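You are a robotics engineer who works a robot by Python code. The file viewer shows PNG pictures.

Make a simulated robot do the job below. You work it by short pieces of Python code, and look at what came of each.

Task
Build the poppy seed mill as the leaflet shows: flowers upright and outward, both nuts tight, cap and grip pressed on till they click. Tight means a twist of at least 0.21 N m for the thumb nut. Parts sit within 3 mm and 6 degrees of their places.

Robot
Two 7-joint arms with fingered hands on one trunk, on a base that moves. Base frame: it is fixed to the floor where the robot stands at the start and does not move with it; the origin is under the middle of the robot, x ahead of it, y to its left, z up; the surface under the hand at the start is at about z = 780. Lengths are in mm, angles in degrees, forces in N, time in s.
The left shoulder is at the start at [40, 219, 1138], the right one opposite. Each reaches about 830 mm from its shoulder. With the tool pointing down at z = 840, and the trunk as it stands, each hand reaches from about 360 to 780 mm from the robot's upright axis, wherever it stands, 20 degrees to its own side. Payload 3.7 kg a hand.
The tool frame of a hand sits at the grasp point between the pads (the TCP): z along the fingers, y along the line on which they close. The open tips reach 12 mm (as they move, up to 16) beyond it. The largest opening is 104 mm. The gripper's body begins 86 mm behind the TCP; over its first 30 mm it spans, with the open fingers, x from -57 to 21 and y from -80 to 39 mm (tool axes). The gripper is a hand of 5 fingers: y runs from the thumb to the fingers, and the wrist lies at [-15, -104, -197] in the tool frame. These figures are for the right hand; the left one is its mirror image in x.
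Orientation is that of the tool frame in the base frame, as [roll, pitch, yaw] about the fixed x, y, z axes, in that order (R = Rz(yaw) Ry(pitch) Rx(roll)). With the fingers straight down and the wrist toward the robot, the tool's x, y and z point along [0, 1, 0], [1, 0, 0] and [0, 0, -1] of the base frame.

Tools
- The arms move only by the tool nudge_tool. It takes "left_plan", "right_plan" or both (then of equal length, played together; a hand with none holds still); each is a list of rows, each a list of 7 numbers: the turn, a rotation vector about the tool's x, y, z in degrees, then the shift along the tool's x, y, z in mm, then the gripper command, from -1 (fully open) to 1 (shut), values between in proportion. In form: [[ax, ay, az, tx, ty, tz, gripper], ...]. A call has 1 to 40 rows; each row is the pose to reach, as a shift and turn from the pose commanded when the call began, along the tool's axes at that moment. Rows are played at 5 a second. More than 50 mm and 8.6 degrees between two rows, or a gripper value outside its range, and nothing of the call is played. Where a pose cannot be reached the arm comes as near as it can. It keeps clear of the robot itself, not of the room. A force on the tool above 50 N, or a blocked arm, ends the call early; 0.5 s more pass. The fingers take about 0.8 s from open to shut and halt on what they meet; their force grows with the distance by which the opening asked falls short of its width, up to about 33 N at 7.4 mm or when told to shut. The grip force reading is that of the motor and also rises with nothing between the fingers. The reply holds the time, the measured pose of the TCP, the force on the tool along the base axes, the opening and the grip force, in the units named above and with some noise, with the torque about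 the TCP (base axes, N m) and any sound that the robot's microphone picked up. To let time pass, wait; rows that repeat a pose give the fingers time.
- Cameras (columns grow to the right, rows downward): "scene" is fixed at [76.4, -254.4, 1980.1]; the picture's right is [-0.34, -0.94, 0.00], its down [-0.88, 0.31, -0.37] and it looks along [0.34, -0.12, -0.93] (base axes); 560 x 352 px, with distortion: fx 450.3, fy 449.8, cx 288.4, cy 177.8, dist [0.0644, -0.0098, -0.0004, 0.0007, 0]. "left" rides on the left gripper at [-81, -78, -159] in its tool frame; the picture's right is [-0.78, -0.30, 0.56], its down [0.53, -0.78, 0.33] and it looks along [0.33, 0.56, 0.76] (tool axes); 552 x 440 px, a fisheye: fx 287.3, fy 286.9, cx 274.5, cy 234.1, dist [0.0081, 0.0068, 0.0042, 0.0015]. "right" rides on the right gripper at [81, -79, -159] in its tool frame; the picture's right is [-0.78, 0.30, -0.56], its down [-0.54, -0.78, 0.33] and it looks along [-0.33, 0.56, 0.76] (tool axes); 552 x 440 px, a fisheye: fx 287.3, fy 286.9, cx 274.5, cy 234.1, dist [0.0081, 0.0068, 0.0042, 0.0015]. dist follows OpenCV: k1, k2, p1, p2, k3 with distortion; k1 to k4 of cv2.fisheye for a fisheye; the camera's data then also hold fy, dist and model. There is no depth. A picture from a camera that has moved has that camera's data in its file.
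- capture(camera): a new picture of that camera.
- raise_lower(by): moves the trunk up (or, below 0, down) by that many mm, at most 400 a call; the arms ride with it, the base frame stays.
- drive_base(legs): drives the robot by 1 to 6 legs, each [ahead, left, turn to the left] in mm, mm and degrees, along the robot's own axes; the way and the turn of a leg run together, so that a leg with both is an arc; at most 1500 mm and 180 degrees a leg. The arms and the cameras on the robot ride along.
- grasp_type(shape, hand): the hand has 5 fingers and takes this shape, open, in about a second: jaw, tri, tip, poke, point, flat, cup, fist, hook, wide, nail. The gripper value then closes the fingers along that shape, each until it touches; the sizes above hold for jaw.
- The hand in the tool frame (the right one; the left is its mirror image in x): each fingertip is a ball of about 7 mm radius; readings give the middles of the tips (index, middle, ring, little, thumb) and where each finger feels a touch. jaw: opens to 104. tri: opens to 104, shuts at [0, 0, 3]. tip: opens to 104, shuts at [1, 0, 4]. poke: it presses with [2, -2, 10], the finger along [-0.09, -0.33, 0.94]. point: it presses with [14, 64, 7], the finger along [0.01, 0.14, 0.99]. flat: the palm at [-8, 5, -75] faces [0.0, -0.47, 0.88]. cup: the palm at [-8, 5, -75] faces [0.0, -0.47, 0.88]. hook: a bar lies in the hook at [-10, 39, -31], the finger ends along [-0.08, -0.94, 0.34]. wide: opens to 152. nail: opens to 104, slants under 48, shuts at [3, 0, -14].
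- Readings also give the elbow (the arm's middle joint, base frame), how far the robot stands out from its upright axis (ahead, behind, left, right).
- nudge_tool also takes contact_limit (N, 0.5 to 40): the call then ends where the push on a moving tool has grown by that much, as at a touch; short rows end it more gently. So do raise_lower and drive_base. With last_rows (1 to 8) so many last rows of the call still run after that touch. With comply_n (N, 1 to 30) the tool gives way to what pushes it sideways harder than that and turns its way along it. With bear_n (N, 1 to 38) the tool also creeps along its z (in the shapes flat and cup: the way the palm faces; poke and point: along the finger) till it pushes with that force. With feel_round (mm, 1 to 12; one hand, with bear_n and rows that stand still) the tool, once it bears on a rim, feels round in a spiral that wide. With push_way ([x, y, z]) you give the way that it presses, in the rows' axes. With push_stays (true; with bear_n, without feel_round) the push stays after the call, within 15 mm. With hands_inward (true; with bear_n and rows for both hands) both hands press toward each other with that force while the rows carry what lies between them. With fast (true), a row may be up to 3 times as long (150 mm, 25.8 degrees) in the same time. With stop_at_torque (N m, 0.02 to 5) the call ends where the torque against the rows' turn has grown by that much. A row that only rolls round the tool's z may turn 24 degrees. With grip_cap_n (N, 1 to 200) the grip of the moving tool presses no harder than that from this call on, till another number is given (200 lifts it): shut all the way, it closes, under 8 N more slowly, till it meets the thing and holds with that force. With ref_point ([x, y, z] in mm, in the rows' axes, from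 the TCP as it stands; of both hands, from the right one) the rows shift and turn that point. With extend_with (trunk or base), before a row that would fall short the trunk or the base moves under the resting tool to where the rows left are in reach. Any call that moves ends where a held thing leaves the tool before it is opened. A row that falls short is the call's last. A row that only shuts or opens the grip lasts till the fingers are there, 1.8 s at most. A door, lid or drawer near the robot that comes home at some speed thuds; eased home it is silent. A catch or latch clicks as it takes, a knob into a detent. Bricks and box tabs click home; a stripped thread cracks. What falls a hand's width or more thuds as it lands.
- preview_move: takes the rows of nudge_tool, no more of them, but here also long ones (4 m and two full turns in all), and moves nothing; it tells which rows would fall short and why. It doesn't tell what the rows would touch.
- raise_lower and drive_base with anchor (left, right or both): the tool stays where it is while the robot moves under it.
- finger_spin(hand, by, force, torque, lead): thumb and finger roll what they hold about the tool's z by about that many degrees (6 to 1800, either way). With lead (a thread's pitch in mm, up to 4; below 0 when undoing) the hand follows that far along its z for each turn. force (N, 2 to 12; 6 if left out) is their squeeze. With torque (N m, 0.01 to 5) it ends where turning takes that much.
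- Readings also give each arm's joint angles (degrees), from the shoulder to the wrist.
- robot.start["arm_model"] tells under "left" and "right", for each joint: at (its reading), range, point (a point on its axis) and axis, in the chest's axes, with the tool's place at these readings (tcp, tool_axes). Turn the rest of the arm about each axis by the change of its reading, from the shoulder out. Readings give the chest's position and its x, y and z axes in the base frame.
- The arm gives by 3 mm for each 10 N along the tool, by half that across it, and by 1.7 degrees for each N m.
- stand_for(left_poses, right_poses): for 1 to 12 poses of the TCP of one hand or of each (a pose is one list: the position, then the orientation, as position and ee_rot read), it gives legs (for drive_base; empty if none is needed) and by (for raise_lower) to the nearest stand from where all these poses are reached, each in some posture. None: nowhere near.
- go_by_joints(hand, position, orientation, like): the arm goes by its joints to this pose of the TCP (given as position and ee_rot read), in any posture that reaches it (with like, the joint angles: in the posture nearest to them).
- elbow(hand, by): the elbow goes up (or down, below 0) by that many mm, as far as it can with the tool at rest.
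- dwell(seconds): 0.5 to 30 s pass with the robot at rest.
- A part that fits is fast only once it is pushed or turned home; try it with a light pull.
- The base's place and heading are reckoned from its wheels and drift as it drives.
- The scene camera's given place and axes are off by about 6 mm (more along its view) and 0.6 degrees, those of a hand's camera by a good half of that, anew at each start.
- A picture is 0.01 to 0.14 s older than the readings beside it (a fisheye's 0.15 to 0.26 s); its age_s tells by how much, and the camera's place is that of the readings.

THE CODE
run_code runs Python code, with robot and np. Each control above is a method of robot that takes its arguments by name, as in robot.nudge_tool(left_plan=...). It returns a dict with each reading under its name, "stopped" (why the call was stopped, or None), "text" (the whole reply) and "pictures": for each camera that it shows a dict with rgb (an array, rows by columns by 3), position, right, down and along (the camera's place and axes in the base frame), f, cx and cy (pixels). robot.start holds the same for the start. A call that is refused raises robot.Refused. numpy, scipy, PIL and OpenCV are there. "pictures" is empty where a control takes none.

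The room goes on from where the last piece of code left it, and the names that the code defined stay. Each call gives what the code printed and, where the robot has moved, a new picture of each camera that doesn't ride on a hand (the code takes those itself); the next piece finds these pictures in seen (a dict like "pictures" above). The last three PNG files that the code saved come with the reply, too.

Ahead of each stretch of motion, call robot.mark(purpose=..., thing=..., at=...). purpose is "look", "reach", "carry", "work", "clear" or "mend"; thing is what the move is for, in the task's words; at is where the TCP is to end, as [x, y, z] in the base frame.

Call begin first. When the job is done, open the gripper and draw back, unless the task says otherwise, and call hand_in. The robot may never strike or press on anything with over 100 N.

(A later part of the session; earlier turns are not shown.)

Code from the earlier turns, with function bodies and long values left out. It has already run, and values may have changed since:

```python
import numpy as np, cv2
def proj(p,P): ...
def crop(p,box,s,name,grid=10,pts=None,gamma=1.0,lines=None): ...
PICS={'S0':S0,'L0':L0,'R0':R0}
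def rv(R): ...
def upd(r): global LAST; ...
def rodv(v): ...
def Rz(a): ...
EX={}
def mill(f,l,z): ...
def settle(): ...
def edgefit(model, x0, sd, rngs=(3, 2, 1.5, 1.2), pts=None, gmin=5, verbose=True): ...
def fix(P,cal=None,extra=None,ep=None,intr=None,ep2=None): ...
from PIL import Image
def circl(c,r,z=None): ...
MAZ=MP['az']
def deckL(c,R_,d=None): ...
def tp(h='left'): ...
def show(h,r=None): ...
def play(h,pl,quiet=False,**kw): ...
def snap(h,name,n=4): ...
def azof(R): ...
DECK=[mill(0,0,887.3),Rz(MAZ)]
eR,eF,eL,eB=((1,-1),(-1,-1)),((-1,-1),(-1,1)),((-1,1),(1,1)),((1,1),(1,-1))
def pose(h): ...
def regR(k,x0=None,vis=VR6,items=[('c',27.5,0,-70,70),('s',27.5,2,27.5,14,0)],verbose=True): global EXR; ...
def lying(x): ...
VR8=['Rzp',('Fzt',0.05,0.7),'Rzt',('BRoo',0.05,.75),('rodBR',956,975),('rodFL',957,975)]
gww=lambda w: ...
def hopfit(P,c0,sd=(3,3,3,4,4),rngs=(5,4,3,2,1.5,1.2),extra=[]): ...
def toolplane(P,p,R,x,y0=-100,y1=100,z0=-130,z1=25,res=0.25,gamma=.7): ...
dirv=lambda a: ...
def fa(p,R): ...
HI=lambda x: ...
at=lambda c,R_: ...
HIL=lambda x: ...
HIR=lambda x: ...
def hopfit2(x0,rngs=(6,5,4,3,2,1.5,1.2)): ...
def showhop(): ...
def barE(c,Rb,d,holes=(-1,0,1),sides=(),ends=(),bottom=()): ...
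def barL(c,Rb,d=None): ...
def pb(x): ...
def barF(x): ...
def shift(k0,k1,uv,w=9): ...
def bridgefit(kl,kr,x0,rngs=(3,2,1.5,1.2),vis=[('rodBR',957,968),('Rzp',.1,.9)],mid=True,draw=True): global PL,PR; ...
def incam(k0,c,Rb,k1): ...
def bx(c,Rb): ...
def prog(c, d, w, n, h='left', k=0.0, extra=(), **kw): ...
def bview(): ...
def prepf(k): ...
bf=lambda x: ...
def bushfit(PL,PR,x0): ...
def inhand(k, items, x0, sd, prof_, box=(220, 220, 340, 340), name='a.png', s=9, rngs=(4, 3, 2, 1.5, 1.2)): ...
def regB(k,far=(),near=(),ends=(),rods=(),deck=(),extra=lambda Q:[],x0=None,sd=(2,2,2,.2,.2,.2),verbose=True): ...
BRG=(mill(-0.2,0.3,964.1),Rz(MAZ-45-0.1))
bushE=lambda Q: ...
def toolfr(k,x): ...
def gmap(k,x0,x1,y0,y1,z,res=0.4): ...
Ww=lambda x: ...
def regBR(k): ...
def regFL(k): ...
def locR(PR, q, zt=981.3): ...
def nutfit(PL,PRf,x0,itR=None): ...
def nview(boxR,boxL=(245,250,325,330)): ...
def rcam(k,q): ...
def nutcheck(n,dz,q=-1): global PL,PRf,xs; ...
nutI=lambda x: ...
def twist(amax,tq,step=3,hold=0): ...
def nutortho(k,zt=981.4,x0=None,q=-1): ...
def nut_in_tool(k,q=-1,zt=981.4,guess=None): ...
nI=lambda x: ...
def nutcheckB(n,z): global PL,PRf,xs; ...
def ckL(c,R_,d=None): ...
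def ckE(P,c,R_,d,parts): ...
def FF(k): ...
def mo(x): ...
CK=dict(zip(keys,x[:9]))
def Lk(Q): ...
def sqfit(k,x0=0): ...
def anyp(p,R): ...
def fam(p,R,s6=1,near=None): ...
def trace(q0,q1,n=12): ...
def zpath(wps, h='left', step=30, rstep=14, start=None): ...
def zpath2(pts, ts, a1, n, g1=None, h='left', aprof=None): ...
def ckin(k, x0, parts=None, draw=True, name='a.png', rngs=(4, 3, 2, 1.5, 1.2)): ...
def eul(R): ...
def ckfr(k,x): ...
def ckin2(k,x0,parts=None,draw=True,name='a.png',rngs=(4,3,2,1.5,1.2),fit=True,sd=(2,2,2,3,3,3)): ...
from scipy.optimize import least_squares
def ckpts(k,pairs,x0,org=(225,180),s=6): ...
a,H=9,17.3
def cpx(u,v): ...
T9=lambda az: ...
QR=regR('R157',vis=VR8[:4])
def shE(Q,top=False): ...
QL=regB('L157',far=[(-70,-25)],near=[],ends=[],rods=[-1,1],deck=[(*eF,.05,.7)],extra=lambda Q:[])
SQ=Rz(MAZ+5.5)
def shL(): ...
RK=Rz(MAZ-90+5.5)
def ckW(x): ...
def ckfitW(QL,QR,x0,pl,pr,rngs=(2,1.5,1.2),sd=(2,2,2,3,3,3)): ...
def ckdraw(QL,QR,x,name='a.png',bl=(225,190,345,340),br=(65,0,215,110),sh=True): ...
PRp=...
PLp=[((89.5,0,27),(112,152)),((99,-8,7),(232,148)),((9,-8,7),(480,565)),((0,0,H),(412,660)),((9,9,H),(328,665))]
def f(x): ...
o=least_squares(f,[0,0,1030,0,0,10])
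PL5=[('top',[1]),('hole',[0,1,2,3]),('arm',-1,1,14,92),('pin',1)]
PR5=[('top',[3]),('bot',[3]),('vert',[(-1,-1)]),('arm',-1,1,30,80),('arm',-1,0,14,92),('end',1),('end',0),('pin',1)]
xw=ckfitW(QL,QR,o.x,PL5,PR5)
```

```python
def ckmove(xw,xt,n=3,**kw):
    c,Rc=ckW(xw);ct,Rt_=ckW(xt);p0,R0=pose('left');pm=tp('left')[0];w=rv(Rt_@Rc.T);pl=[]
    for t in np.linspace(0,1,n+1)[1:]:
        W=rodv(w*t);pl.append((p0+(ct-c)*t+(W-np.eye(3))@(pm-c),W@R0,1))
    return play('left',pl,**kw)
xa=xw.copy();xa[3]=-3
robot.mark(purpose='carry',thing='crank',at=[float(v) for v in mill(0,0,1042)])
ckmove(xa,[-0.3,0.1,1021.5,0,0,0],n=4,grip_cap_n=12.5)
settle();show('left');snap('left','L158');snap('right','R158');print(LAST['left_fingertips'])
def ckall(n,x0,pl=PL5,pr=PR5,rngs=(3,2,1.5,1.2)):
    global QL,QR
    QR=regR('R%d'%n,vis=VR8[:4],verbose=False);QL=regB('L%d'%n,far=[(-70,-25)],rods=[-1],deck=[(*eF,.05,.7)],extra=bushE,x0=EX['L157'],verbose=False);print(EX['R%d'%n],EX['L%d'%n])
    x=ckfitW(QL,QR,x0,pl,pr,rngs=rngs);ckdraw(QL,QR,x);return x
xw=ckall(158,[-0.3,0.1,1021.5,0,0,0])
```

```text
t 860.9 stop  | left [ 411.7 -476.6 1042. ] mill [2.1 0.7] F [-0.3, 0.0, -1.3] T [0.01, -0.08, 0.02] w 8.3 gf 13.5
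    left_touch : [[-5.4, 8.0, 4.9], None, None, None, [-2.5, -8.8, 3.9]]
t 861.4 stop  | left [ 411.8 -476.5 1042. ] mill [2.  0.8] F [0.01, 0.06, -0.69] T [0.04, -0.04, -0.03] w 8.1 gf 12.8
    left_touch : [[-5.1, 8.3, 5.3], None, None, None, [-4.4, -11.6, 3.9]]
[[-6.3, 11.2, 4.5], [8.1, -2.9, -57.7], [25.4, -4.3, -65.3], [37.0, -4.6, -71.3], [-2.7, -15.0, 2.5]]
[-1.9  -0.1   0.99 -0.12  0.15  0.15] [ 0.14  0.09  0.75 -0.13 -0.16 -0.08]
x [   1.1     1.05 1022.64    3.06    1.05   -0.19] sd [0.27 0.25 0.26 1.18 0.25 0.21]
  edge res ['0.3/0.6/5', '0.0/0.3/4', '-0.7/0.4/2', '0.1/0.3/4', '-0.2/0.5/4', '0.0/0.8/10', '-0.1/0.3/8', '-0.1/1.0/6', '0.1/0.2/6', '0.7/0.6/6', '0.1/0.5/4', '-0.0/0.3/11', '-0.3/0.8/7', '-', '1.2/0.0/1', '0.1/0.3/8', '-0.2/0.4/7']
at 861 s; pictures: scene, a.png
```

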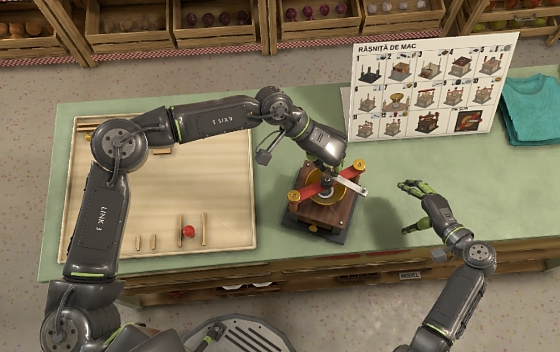

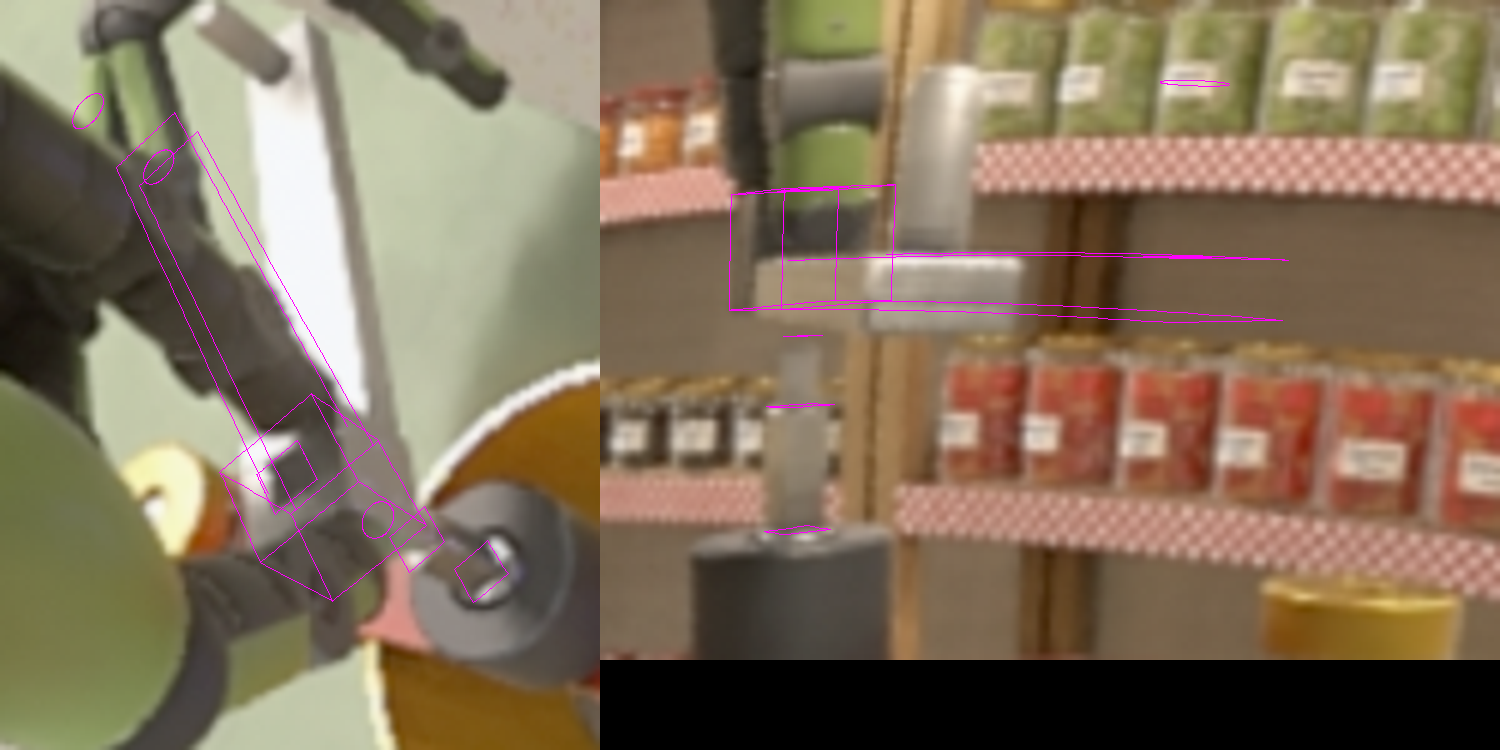

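```python
def ckptsW(PLp,PRp,x0,bl=(225,190),br=(65,0)):
    def f(x):
        c,R_=ckW(x)
        return np.r_[(proj(QR,c+np.array([p[0] for p in PRp])@R_.T)-((np.array([p[1] for p in PRp])-[600,0])/6-.5+br)).ravel(),(proj(QL,c+np.array([p[0] for p in PLp])@R_.T)-(np.array([p[1] for p in PLp])/5-.5+bl)).ravel()]
    o=least_squares(f,x0);print(o.x,o.fun.round(1));return o.x
x1=ckptsW([((89.5,0,27),(205,15)),((99,-8,7),(305,12)),((9,-8,7),(368,418)),((0,0,H),(288,478)),((9,9,H),(235,447))],
 [((-9,-9,H),(730,195)),((-9,-9,0),(730,312)),((99,-8,7),(868,257)),((99,8,7),(1022,257)),((99,8,0),(1022,328)),((99,-8,0),(868,330)),((89.5,0,27),(948,68))],[0,0,1021,0,0,-15])
PL6=[('top',[1]),('hole',[0,1,2,3]),('arm',-1,1,14,92),('arm',1,1,50,80),('arm',-1,0,14,92),('pin',1)]
PR6=[('vert',[(-1,-1)]),('arm',-1,1,20,80),('arm',-1,0,14,92),('end',1),('end',0),('pin',1)]
xw=ckfitW(QL,QR,x1,PL6,PR6);ckdraw(QL,QR,xw,bl=(225,175,345,335))
```

```text
[  -0.57    1.08 1022.5     0.08    1.62  -18.28] [ 1.5 -0.3  0.4 -0.8  0.2  0.1  0.9  0.2 -0.2 -0.3 -0.7 -0.3  0.1 -0.3  0.1 -0.3  0.1  0.9  1.   1.1  0.8 -0.9  0.5 -0.4]
x [  -0.5     0.99 1022.23   -0.32    1.47  -18.58] sd [0.19 0.27 0.28 0.59 0.18 0.16]
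  edge res ['0.0/0.2/6', '0.1/0.2/4', '-0.3/0.2/4', '0.0/0.3/4', '0.2/0.1/3', '-0.3/0.3/12', '0.4/0.2/12', '-0.2/0.2/12', '0.0/0.1/8', '-0.0/0.0/8', '-0.0/0.5/5', '-0.4/0.1/12', '0.8/0.2/12', '-0.3/0.1/5', '0.3/0.1/5', '-0.3/0.1/8', '0.3/0.8/8']
at 861 s; pictures: a.png
```

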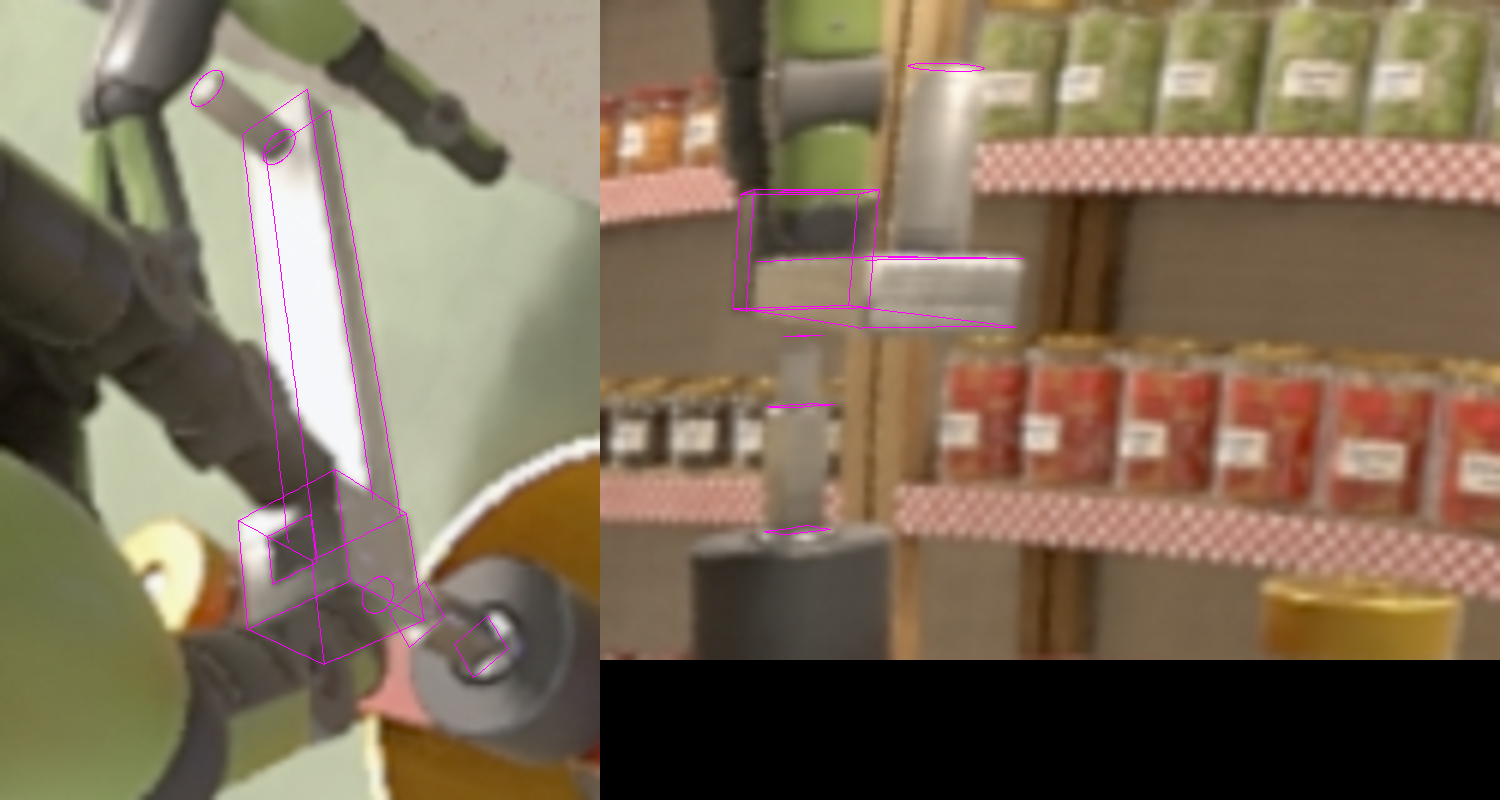

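```python
p0,R0=pose('left');d=mill(0.3,0.1,0)-mill(xw[0],xw[1],0)
robot.mark(purpose='carry',thing='crank',at=[float(v) for v in p0+d+[0,0,-12]])
r=play('left',[(p0+d+[0,0,-z],R0,1) for z in (1,3,5,7,9.5,12)],contact_limit=2.5)
settle();show('left');snap('left','L159');snap('right','R159');print(LAST['left_fingertips'])
dz=tp('left')[0][2]-1042
xw=ckall(159,[0.3,0.1,xw[2]+dz,xw[3],xw[4],xw[5]],PL6,PR6)
```

```text
t 863.0 stop  | left [ 411.8 -478.1 1031.8] mill [ 3.  -0.4] F [-0.1, 0.5, -0.5] T [0.04, -0.02, 0.02] w 8.1 gf 12.4
    left_touch : [[-4.5, 7.8, 4.8], None, None, None, [-5.9, -10.7, 3.2]]
t 863.6 stop  | left [ 411.9 -478.1 1032. ] mill [ 3.1 -0.4] F [-0.56, 0.25, -0.94] T [0.03, -0.03, -0.01] w 7.6 gf 12.7
    left_touch : [[-2.3, 8.1, 3.9], None, None, None, [-6.0, -9.8, 3.6]]
[[0.5, 12.1, 5.0], [8.1, -2.9, -57.7], [25.4, -4.3, -65.3], [37.0, -4.6, -71.3], [-7.9, -13.3, 1.8]]
[-2.32 -0.01  1.54 -0.07  0.19  0.05] [ 1.36  0.54  1.32 -0.25 -0.14 -0.24]
x [  -0.64   -1.25 1011.04   -1.05    0.62  -18.02] sd [0.35 0.53 0.45 1.29 0.31 0.32]
  edge res ['-0.1/0.6/4', '0.7/0.6/4', '0.3/0.4/4', '0.5/0.5/2', '-0.6/0.7/3', '-', '-', '-', '-', '-', '-0.7/0.2/5', '0.2/0.2/10', '0.4/0.7/12', '-0.1/0.6/5', '-0.6/0.5/4', '0.1/0.8/8', '-0.4/0.2/2']
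at 864 s; pictures: scene, a.png
```

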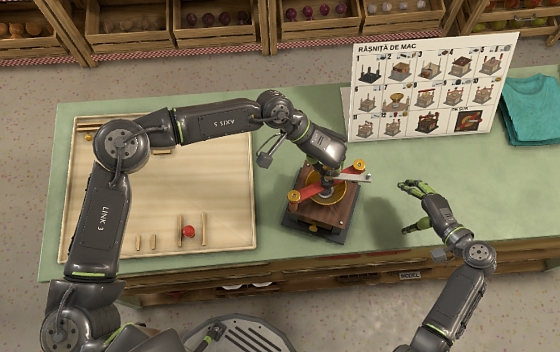

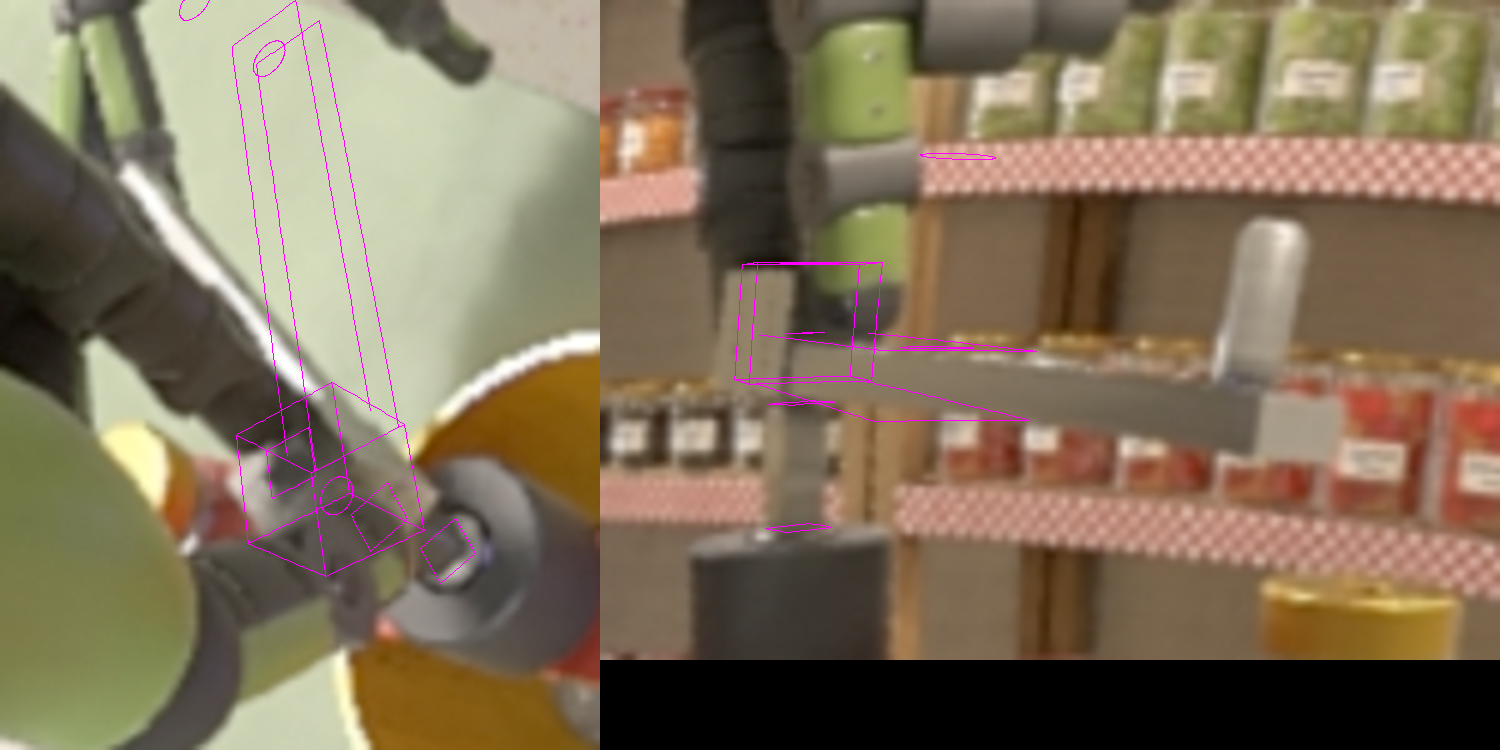

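```python
x1=ckptsW([((99,-8,7),(133,168)),((9,-8,7),(315,395)),((0,0,H),(298,462)),((9,9,H),(228,480))],
 [((-9,-9,H),(730,268)),((9,-9,H),(793,268)),((-9,-9,0),(718,392)),((9,-9,0),(785,395)),((99,-8,7),(1258,392)),((99,8,7),(1342,397)),((99,8,0),(1338,458)),((99,-8,0),(1255,457)),((89.5,0,27),(1277,220))],[0,0,1010,0,4,10])
PL7=[('top',[1]),('hole',[0,1,2,3]),('arm',-1,1,14,92),('arm',-1,0,14,92)]
xw=ckfitW(QL,QR,x1,PL7,PR5);ckdraw(QL,QR,xw,bl=(225,175,345,335))
print(pose('left')[0]-tp('left')[0],azof(pose('left')[1]))
```

```text
[  -0.88   -0.98 1010.53   -2.06    2.97    8.14] [-0.3 -0.5  0.7 -0.3 -0.2 -1.7 -0.2 -1.1  1.1  0.2  1.9  0.4  0.7 -0.2 -0.2 -0.5  0.5  0.1  1.6 -2.3  6.1  3.3 -1.4  0.5 -0.2 -1.1]
x [  -0.16    0.47 1010.58   -0.02    3.31    8.58] sd [0.2  0.21 0.21 0.71 0.18 0.17]
  edge res ['0.2/0.2/6', '0.7/0.4/4', '0.1/0.2/4', '-0.4/0.1/4', '0.2/0.1/3', '-0.3/0.2/12', '0.2/0.1/11', '0.3/0.2/6', '1.0/0.3/5', '-0.2/0.3/5', '-0.5/0.6/12', '0.5/0.4/11', '-1.0/0.4/5', '0.8/0.2/5', '-0.6/0.3/8', '0.1/0.1/8']
[-0.14 -0.19 -1.37] -134.5782942593067
at 864 s; pictures: a.png
```

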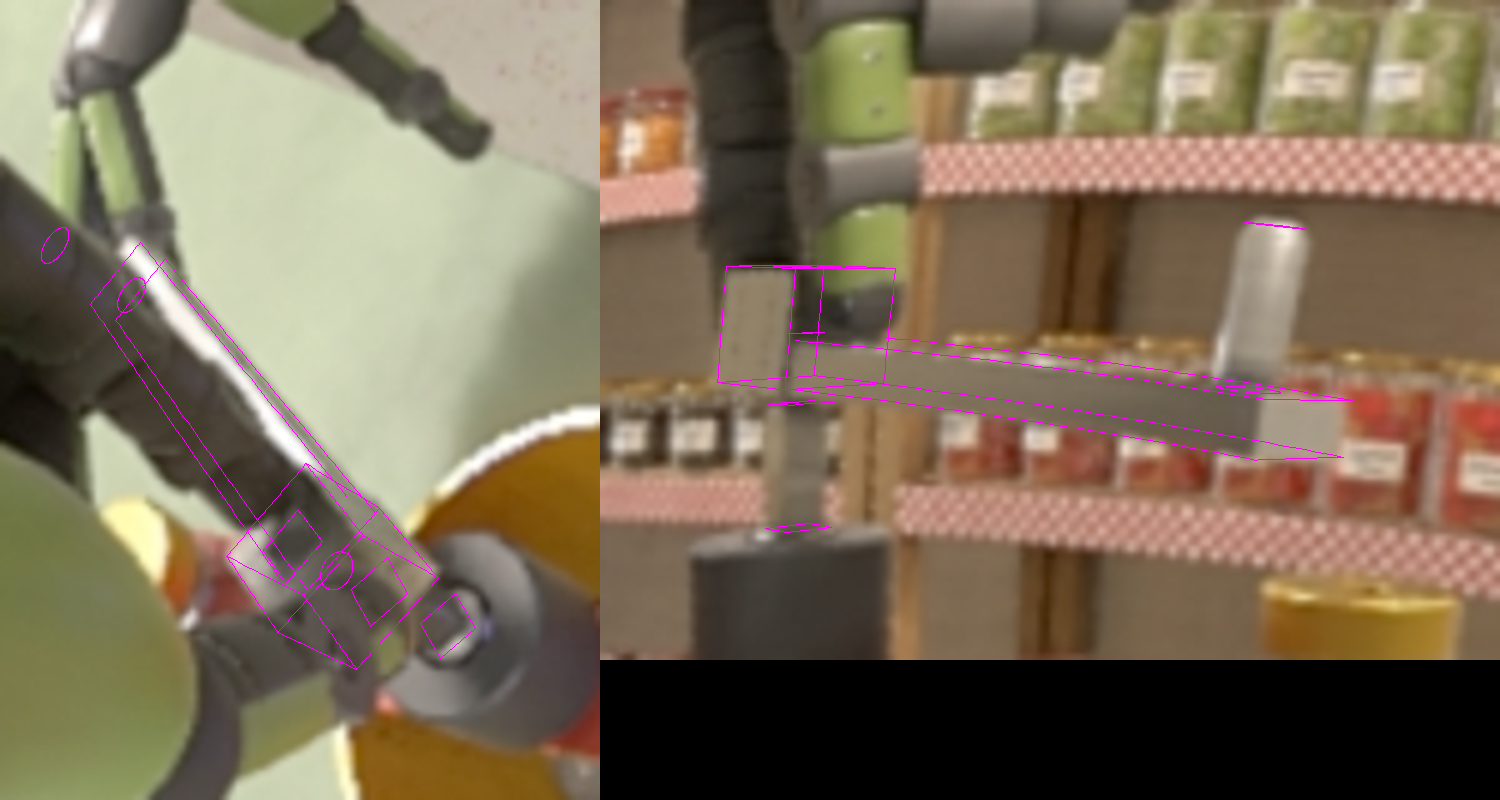

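```python
robot.mark(purpose='work',thing='crank',at=[float(v) for v in mill(3,0,1010)])
c,Rc=ckW(xw);ct,Rt_=ckW([0.1,0.1,xw[2],0,0.5,2.0]);p0,R0=pose('left');pm=tp('left')[0];w=rv(Rt_@Rc.T);pl=[]
for t,z in ((.5,0.5),(1,1.5),(1,3),(1,4.5),(1,6),(1,7.5),(1,9)):
    W=rodv(w*t);pl.append((p0+(ct-c)*t+(W-np.eye(3))@(pm-c)-[0,0,z],W@R0,1))
r=play('left',pl,contact_limit=4)
snap('right','R160',n=1);snap('left','L160',n=1);print(LAST['left_fingertips'])
def two(n,name='a.png'):
    A=crop(fix(PICS['L%d'%n]),(225,175,345,335),5,None,grid=0,gamma=.7);B=crop(fix(PICS['R%d'%n]),(65,0,215,130),6,None,grid=0,gamma=.8)
    im=Image.new('RGB',(A.width+B.width,max(A.height,B.height)));im.paste(A,(0,0));im.paste(B,(A.width,0));im.save(name)
two(160)
```

```text
t 865.5 stop stopped in row 7 (left hand): the force on the tool changed by as much | left [ 412.5 -477.7 1027.1] mill [3.4 0.3] F [0.4, 0.8, -0.4] T [0.02, -0.03, 0.0] w 9.5 gf 12.6
    left_touch : [[-3.1, 7.8, 4.2], None, None, None, [-2.8, -10.6, 4.3]]
[[-1.8, 12.5, 5.3], [8.1, -2.9, -57.7], [25.4, -4.3, -65.3], [37.0, -4.6, -71.3], [-2.9, -15.4, 1.8]]
at 866 s; pictures: scene, a.png
```

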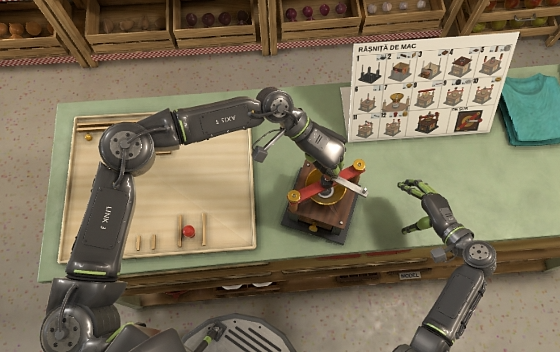

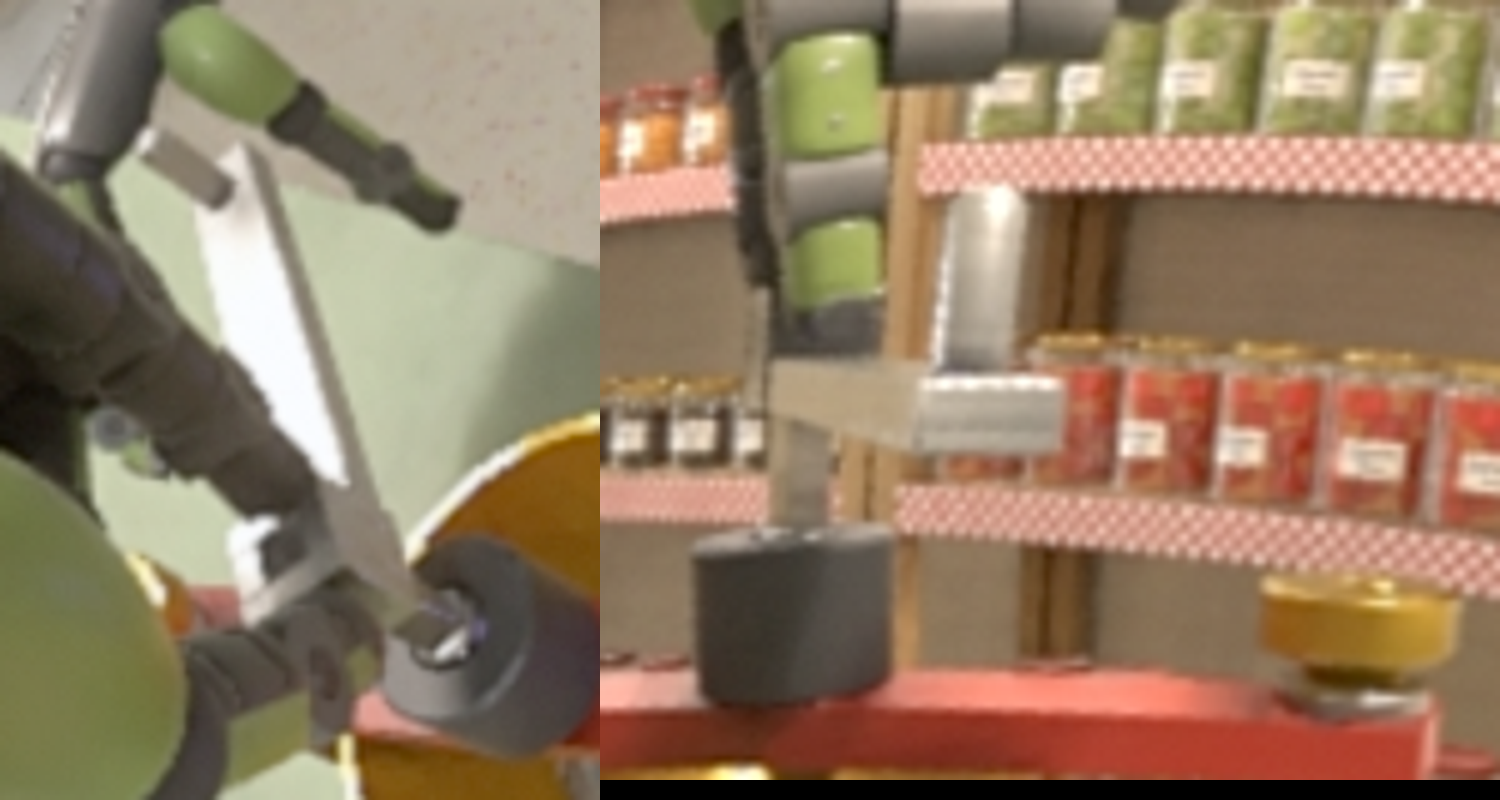

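```python
QR=regR('R160',vis=VR8[:4],verbose=False);QL=regB('L160',far=[(-70,-25)],rods=[-1],deck=[(*eF,.05,.7)],extra=bushE,x0=EX['L159'],verbose=False);print(EX['R160'],EX['L160'])
x1=ckptsW([((89.5,0,27),(147,143)),((99,-8,7),(243,140)),((9,-8,7),(350,487)),((0,0,H),(287,550)),((9,9,H),(226,527))],
 [((99,-8,7),(918,377)),((99,8,7),(1064,378)),((99,8,0),(1062,450)),((99,-8,0),(914,452)),((89.5,0,27),(992,190)),((9,-8,7),(772,362)),((9,-8,0),(770,415))],[0,0,1006,0,1,-15],bl=(225,175))
xw=ckfitW(QL,QR,x1,PL6,PR6);ckdraw(QL,QR,xw,bl=(225,175,345,335),br=(65,0,215,130))
print(pose('left')[0]-tp('left')[0],azof(pose('left')[1]))
```

```text
[-2.4   0.37  1.53 -0.05  0.24 -0.03] [-0.11 -0.23  0.91 -0.15 -0.08 -0.25]
[   1.1    -1.47 1006.99   -1.99    0.14  -16.78] [ 0.2  0.2  1.4  0.7  0.4 -0.1 -0.3 -0.6  0.7 -0.6  0.3 -0.5  0.  -1.2  1.1 -1.1  1.6 -1.3  1.8  1.3 -0.6 -0.5  0.6  0.9]
x [   1.89    0.28 1008.58    1.61    1.06  -16.  ] sd [0.2  0.33 0.31 0.6  0.22 0.17]
  edge res ['-0.3/0.2/6', '0.3/0.3/4', '0.0/0.2/4', '-0.1/0.2/4', '-0.1/0.3/4', '-0.5/0.2/12', '0.3/0.5/12', '-0.1/0.2/12', '-0.0/0.2/8', '-0.1/0.1/8', '0.1/0.7/5', '-0.0/0.6/11', '1.2/0.1/5', '-0.5/0.3/5', '1.0/0.5/5', '-0.4/0.7/8', '-0.3/0.3/8']
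[-0.55 -0.31  0.01] -141.37293615472242
at 866 s; pictures: a.png
```

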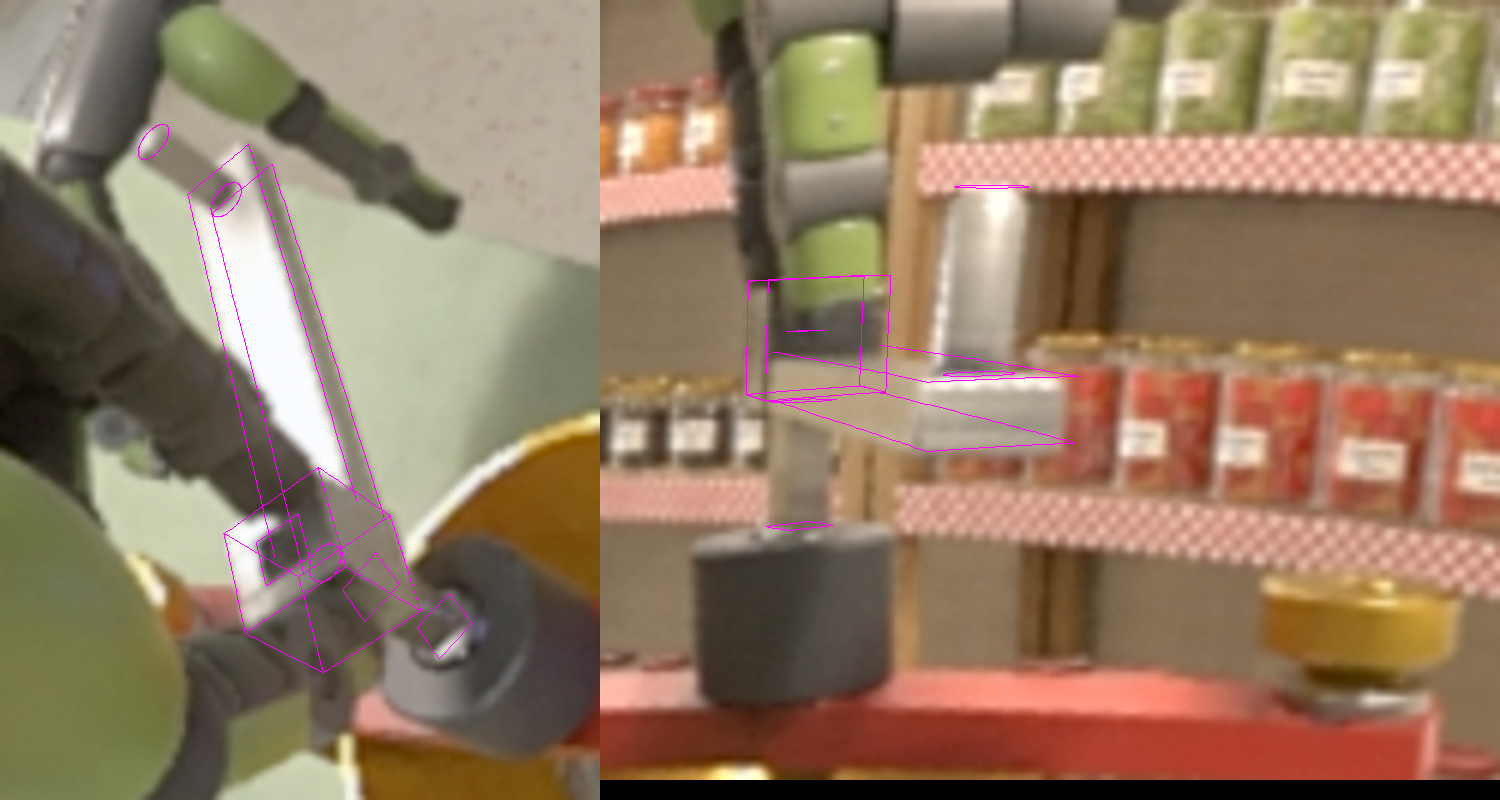

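```python
def ckturn(angs,d=(0,0),bear=3,cc=(1.2,0),**kw):
    p0,R0=pose('left');pm=tp('left')[0];c=mill(cc[0],cc[1],pm[2]);dd=mill(d[0],d[1],0)-mill(0,0,0);pl=[]
    for i,a_ in enumerate(angs):
        W=Rz(a_);pl.append((p0+dd*min(1,(i+1)/3)+(W-np.eye(3))@(pm-c),W@R0,1))
    return play('left',pl,bear_n=bear,push_way=[float(v) for v in R0.T@np.array([0,0,-1.])],**kw)
r=ckturn([3,6,9,11,13,14.5,16,17,18,19,19,19],d=(-1,0.3))
print(r['text'][:600])
settle();show('left');snap('right','R161');snap('left','L161');print(LAST['left_fingertips']);two(161)
```

```text
t 868.3 stop  | left [ 410.1 -475.5 1019.4] mill [0.1 0.7] F [0.06, 0.04, -1.41] T [0.06, -0.04, 0.01] w 9.5 gf 13.1
    left_touch : [[-1.7, 7.9, 4.5], None, None, None, [-1.6, -10.2, 3.7]]
t: 868.3
left_position: [411.0, -477.3, 1020.5]
left_ee_rot: [166.6, -4.1, -31.6]
left_wrist_force: [0.1, -0.6, -1.2]
left_mean force: [0.06, 0.04, -1.41]
left_wrist_torque: [0.06, -0.04, 0.01]
left_grip_width: 9.5
left_gripper_force: 13.1
left_shape: tip
left_fingertips: [[-1.8, 12.5, 5.3], [8.1, -2.9, -57.7], [25.4, -4.3, -65.3], [37.0, -4.6, -71.3], [-1.4, -15.3, 1.5]]
left_touch: [[-1.7, 7.9, 4.5], -, -, -, [-1.6, -10.2, 3.7]]
left_joint angles: [111.6, 28.8, -121.7, 81.9, -32.2, 29.2, 128.9]
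left_elbow: [503.0, -66.7, 1271.6]
right_position: [304.9, -653.4, 887.4]
right_ee_rot: [153.8, -2
t 868.9 stop  | left [ 410.1 -475.3 1019.4] mill [0.  0.7] F [0.07, -0.15, -1.53] T [0.02, -0.05, 0.01] w 9.5 gf 11.8
    left_touch : [[-1.7, 7.4, 3.6], None, None, None, [-2.1, -9.8, 3.9]]
[[-1.8, 12.5, 5.3], [8.1, -2.9, -57.7], [25.4, -4.3, -65.3], [37.0, -4.6, -71.3], [-1.4, -15.3, 1.5]]
at 869 s; pictures: scene, a.png
```

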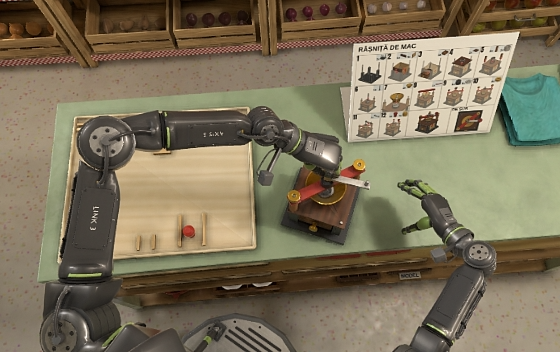

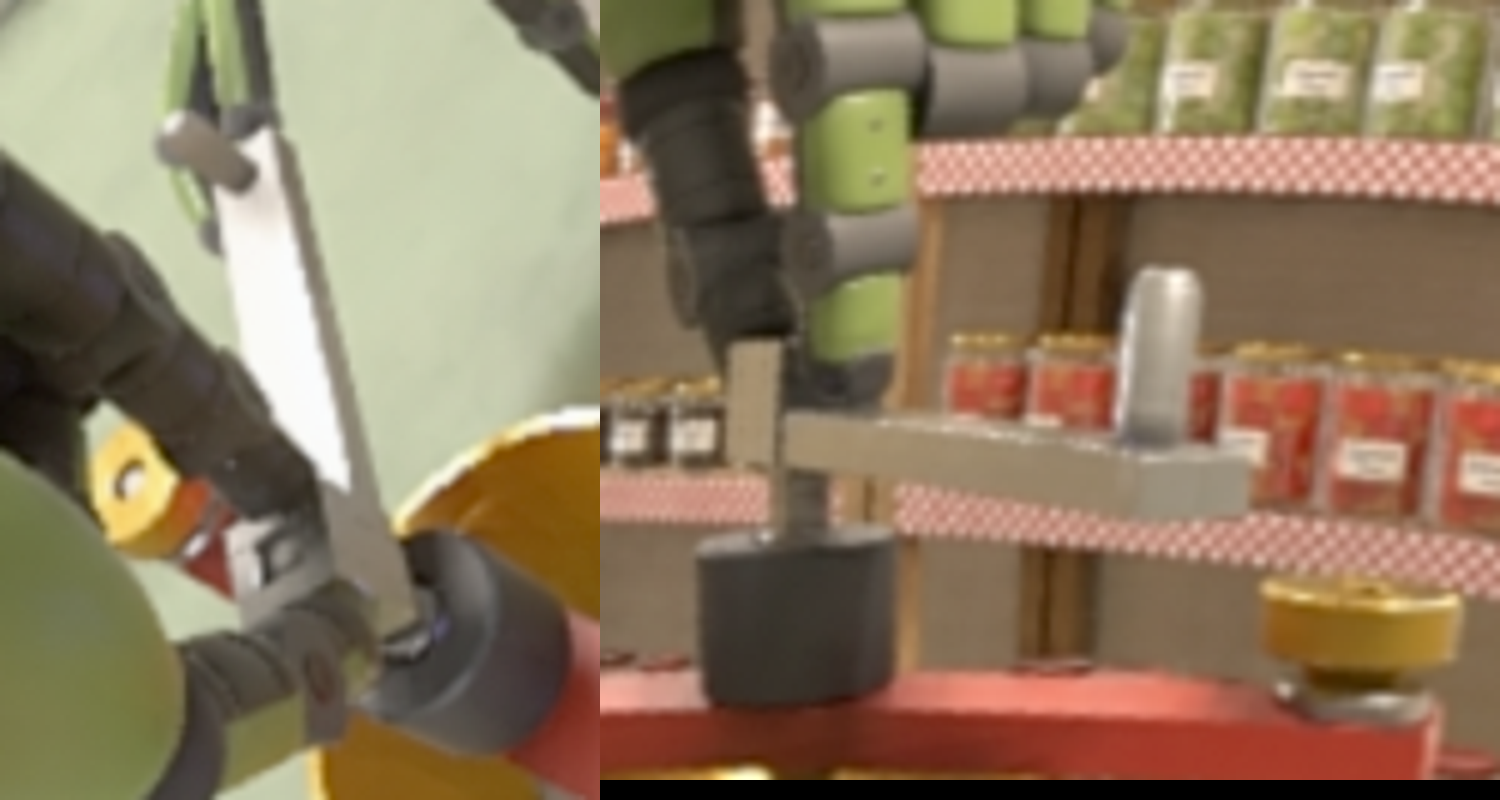

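```python
p0,R0=pose('left')
r=play('left',[(p0-[0,0,z],R0,1) for z in (2.5,5,7.5,9.5,11,12.5,14)],contact_limit=6)
settle();show('left');snap('right','R162');snap('left','L162');print(LAST['left_fingertips'])
QR=regR('R162',vis=VR8[:4],verbose=False);QL=regB('L162',far=[(-70,-25)],rods=[-1],deck=[(*eF,.05,.7)],x0=EX['L159'],verbose=False);print(EX['R162'],EX['L162'])
xw=ckfitW(QL,QR,[0.3,0,988.5,0,0.5,0],PL6,PR5,rngs=(3,2,1.5,1.2));ckdraw(QL,QR,xw,bl=(225,175,345,335),br=(65,0,215,130));two(162,'b.png')
```

```text
t 870.6 stop  | left [ 410.4 -476.9 1009.3] mill [ 1.2 -0.4] F [0.4, 0.5, 3.6] T [0.08, -0.06, 0.01] w 9.3 gf 12.7
    left_touch : [[-2.2, 8.2, 4.1], None, None, None, [-2.4, -10.5, 3.4]]
t 871.2 stop  | left [ 410.4 -477.  1009.3] mill [ 1.2 -0.4] F [-0.03, 0.28, 3.99] T [0.03, -0.05, 0.0] w 9.3 gf 12.7
    left_touch : [[-2.3, 7.7, 4.7], None, None, None, [-2.8, -10.9, 3.8]]
[[-3.0, 11.3, 4.5], [8.1, -2.9, -57.7], [25.4, -4.3, -65.3], [37.0, -4.6, -71.3], [-3.4, -15.5, 2.6]]
[-3.03 -0.08  1.59  0.03  0.32 -0.14] [ 1.42  1.04  1.61 -0.27 -0.29 -0.14]
x [  0.82   0.84 988.65   2.1   -0.36   0.2 ] sd [0.19 0.21 0.23 0.61 0.17 0.16]
  edge res ['0.1/0.5/6', '0.1/1.1/2', '0.2/0.9/4', '-0.8/0.3/4', '-0.1/0.5/4', '-0.5/0.3/12', '0.5/0.2/12', '-0.2/0.2/12', '-0.1/0.6/8', '0.4/0.4/8', '-0.3/0.1/6', '0.7/0.1/6', '-0.4/0.1/5', '-0.2/0.5/12', '0.4/0.3/12', '-0.3/0.9/5', '-0.1/0.1/5', '0.2/0.2/8', '-0.5/0.2/8']
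at 871 s; pictures: scene, a.png, b.png
```

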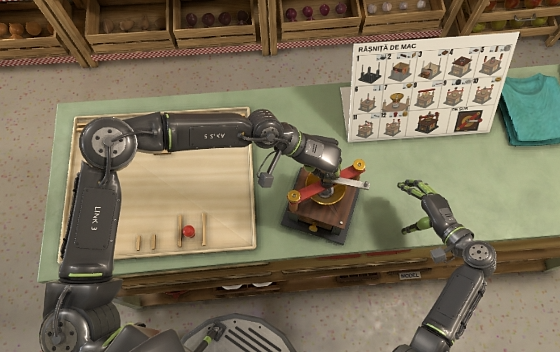

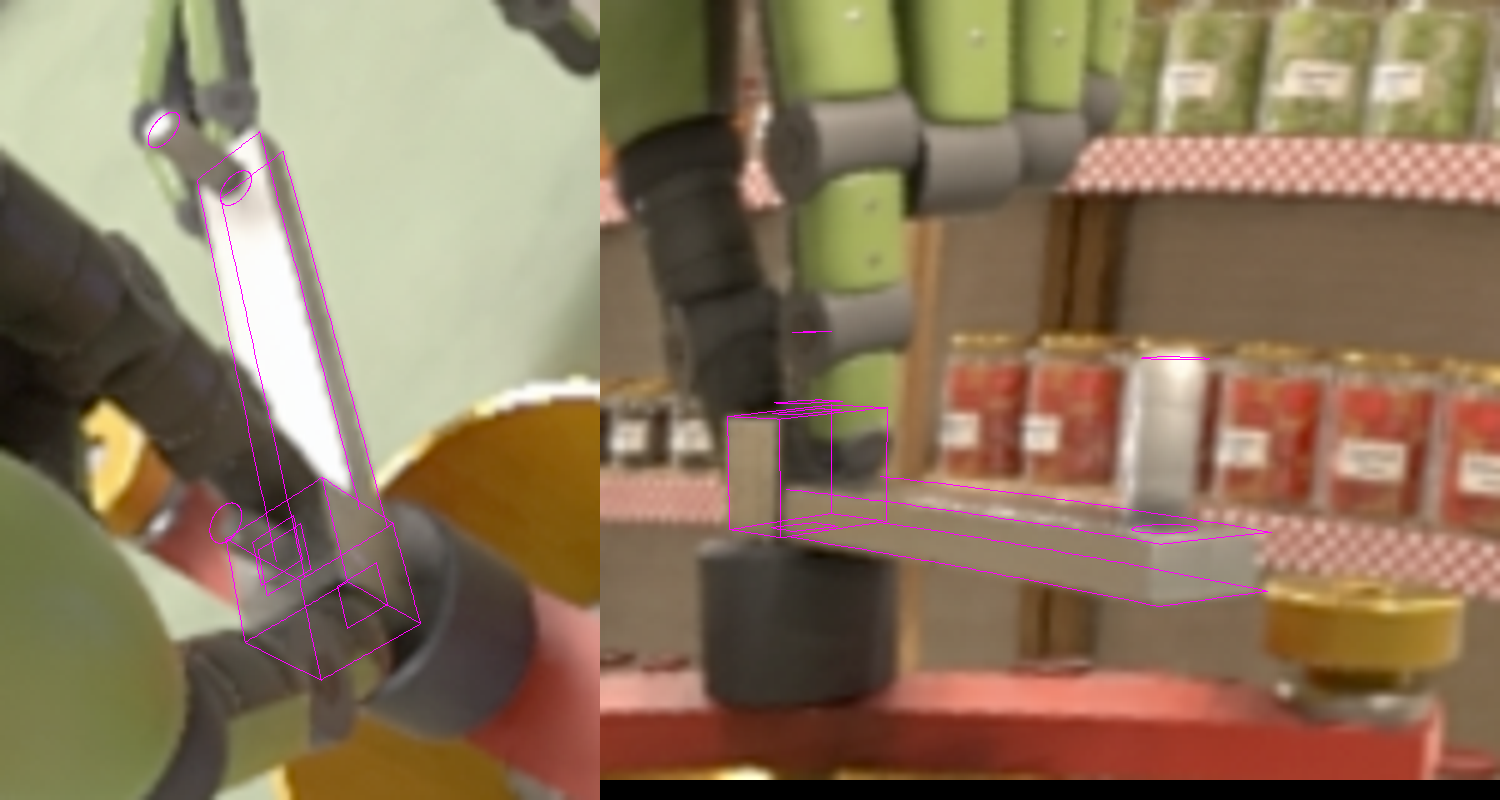

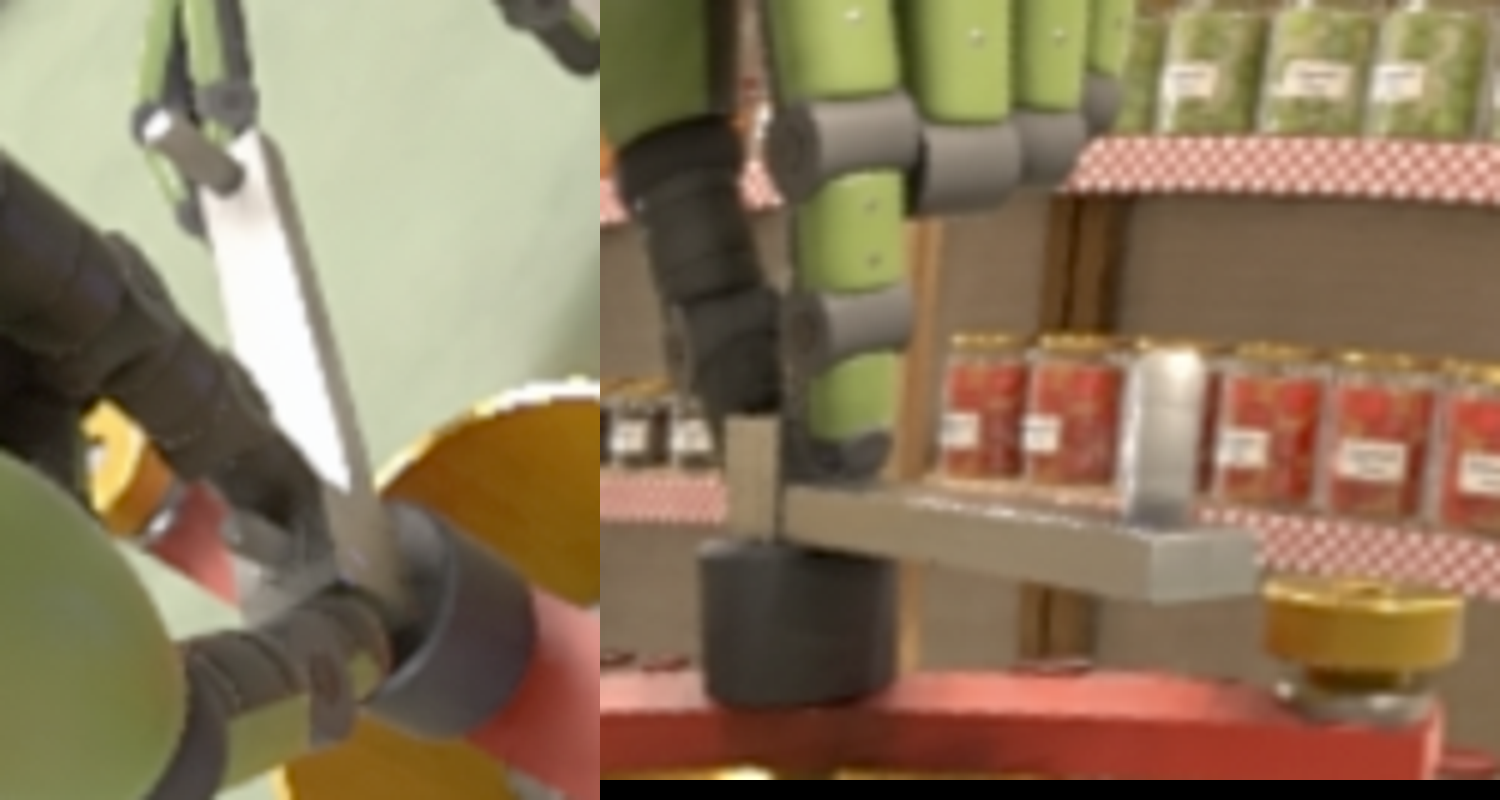

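```python
def ckturn0(angs,dz=0,cc=(0.6,0)):
    p0,R0=pose('left');pm=tp('left')[0];c=mill(cc[0],cc[1],pm[2])
    return play('left',[(p0+(Rz(a_)-np.eye(3))@(pm-c)+[0,0,dz],Rz(a_)@R0,1) for a_ in angs])
r=ckturn0([-2,-4.5,-6.5],dz=1)
settle();show('left');snap('right','R163');snap('left','L163');print(LAST['left_fingertips'])
QR=regR('R163',vis=VR8[:4],verbose=False);QL=regB('L163',far=[(-70,-25)],rods=[-1],deck=[(*eF,.05,.7)],x0=EX['L162'],verbose=False);print(EX['R163'],EX['L163'])
two(163,'b.png')
```

```text
t 872.0 stop  | left [ 411.7 -477.4 1008.9] mill [2.5 0. ] F [-0.3, 0.7, 2.7] T [0.08, -0.02, 0.04] w 9.3 gf 12.6
    left_touch : [[-3.8, 7.5, 4.0], None, None, None, [-3.0, -11.2, 3.9]]
t 872.5 stop  | left [ 411.6 -477.2 1009. ] mill [2.4 0.1] F [0.62, -0.14, 2.45] T [0.06, -0.09, 0.01] w 9.3 gf 12.8
    left_touch : [[-3.0, 8.3, 4.4], None, None, None, [-3.0, -11.5, 3.3]]
[[-2.6, 10.8, 5.2], [8.1, -2.9, -57.7], [25.4, -4.3, -65.3], [37.0, -4.6, -71.3], [-3.4, -15.5, 2.6]]
[-3.35 -0.24  1.31  0.04  0.38 -0.18] [ 1.55 -0.19  0.84 -0.22 -0.2  -0.19]
at 872 s; pictures: scene, b.png
```

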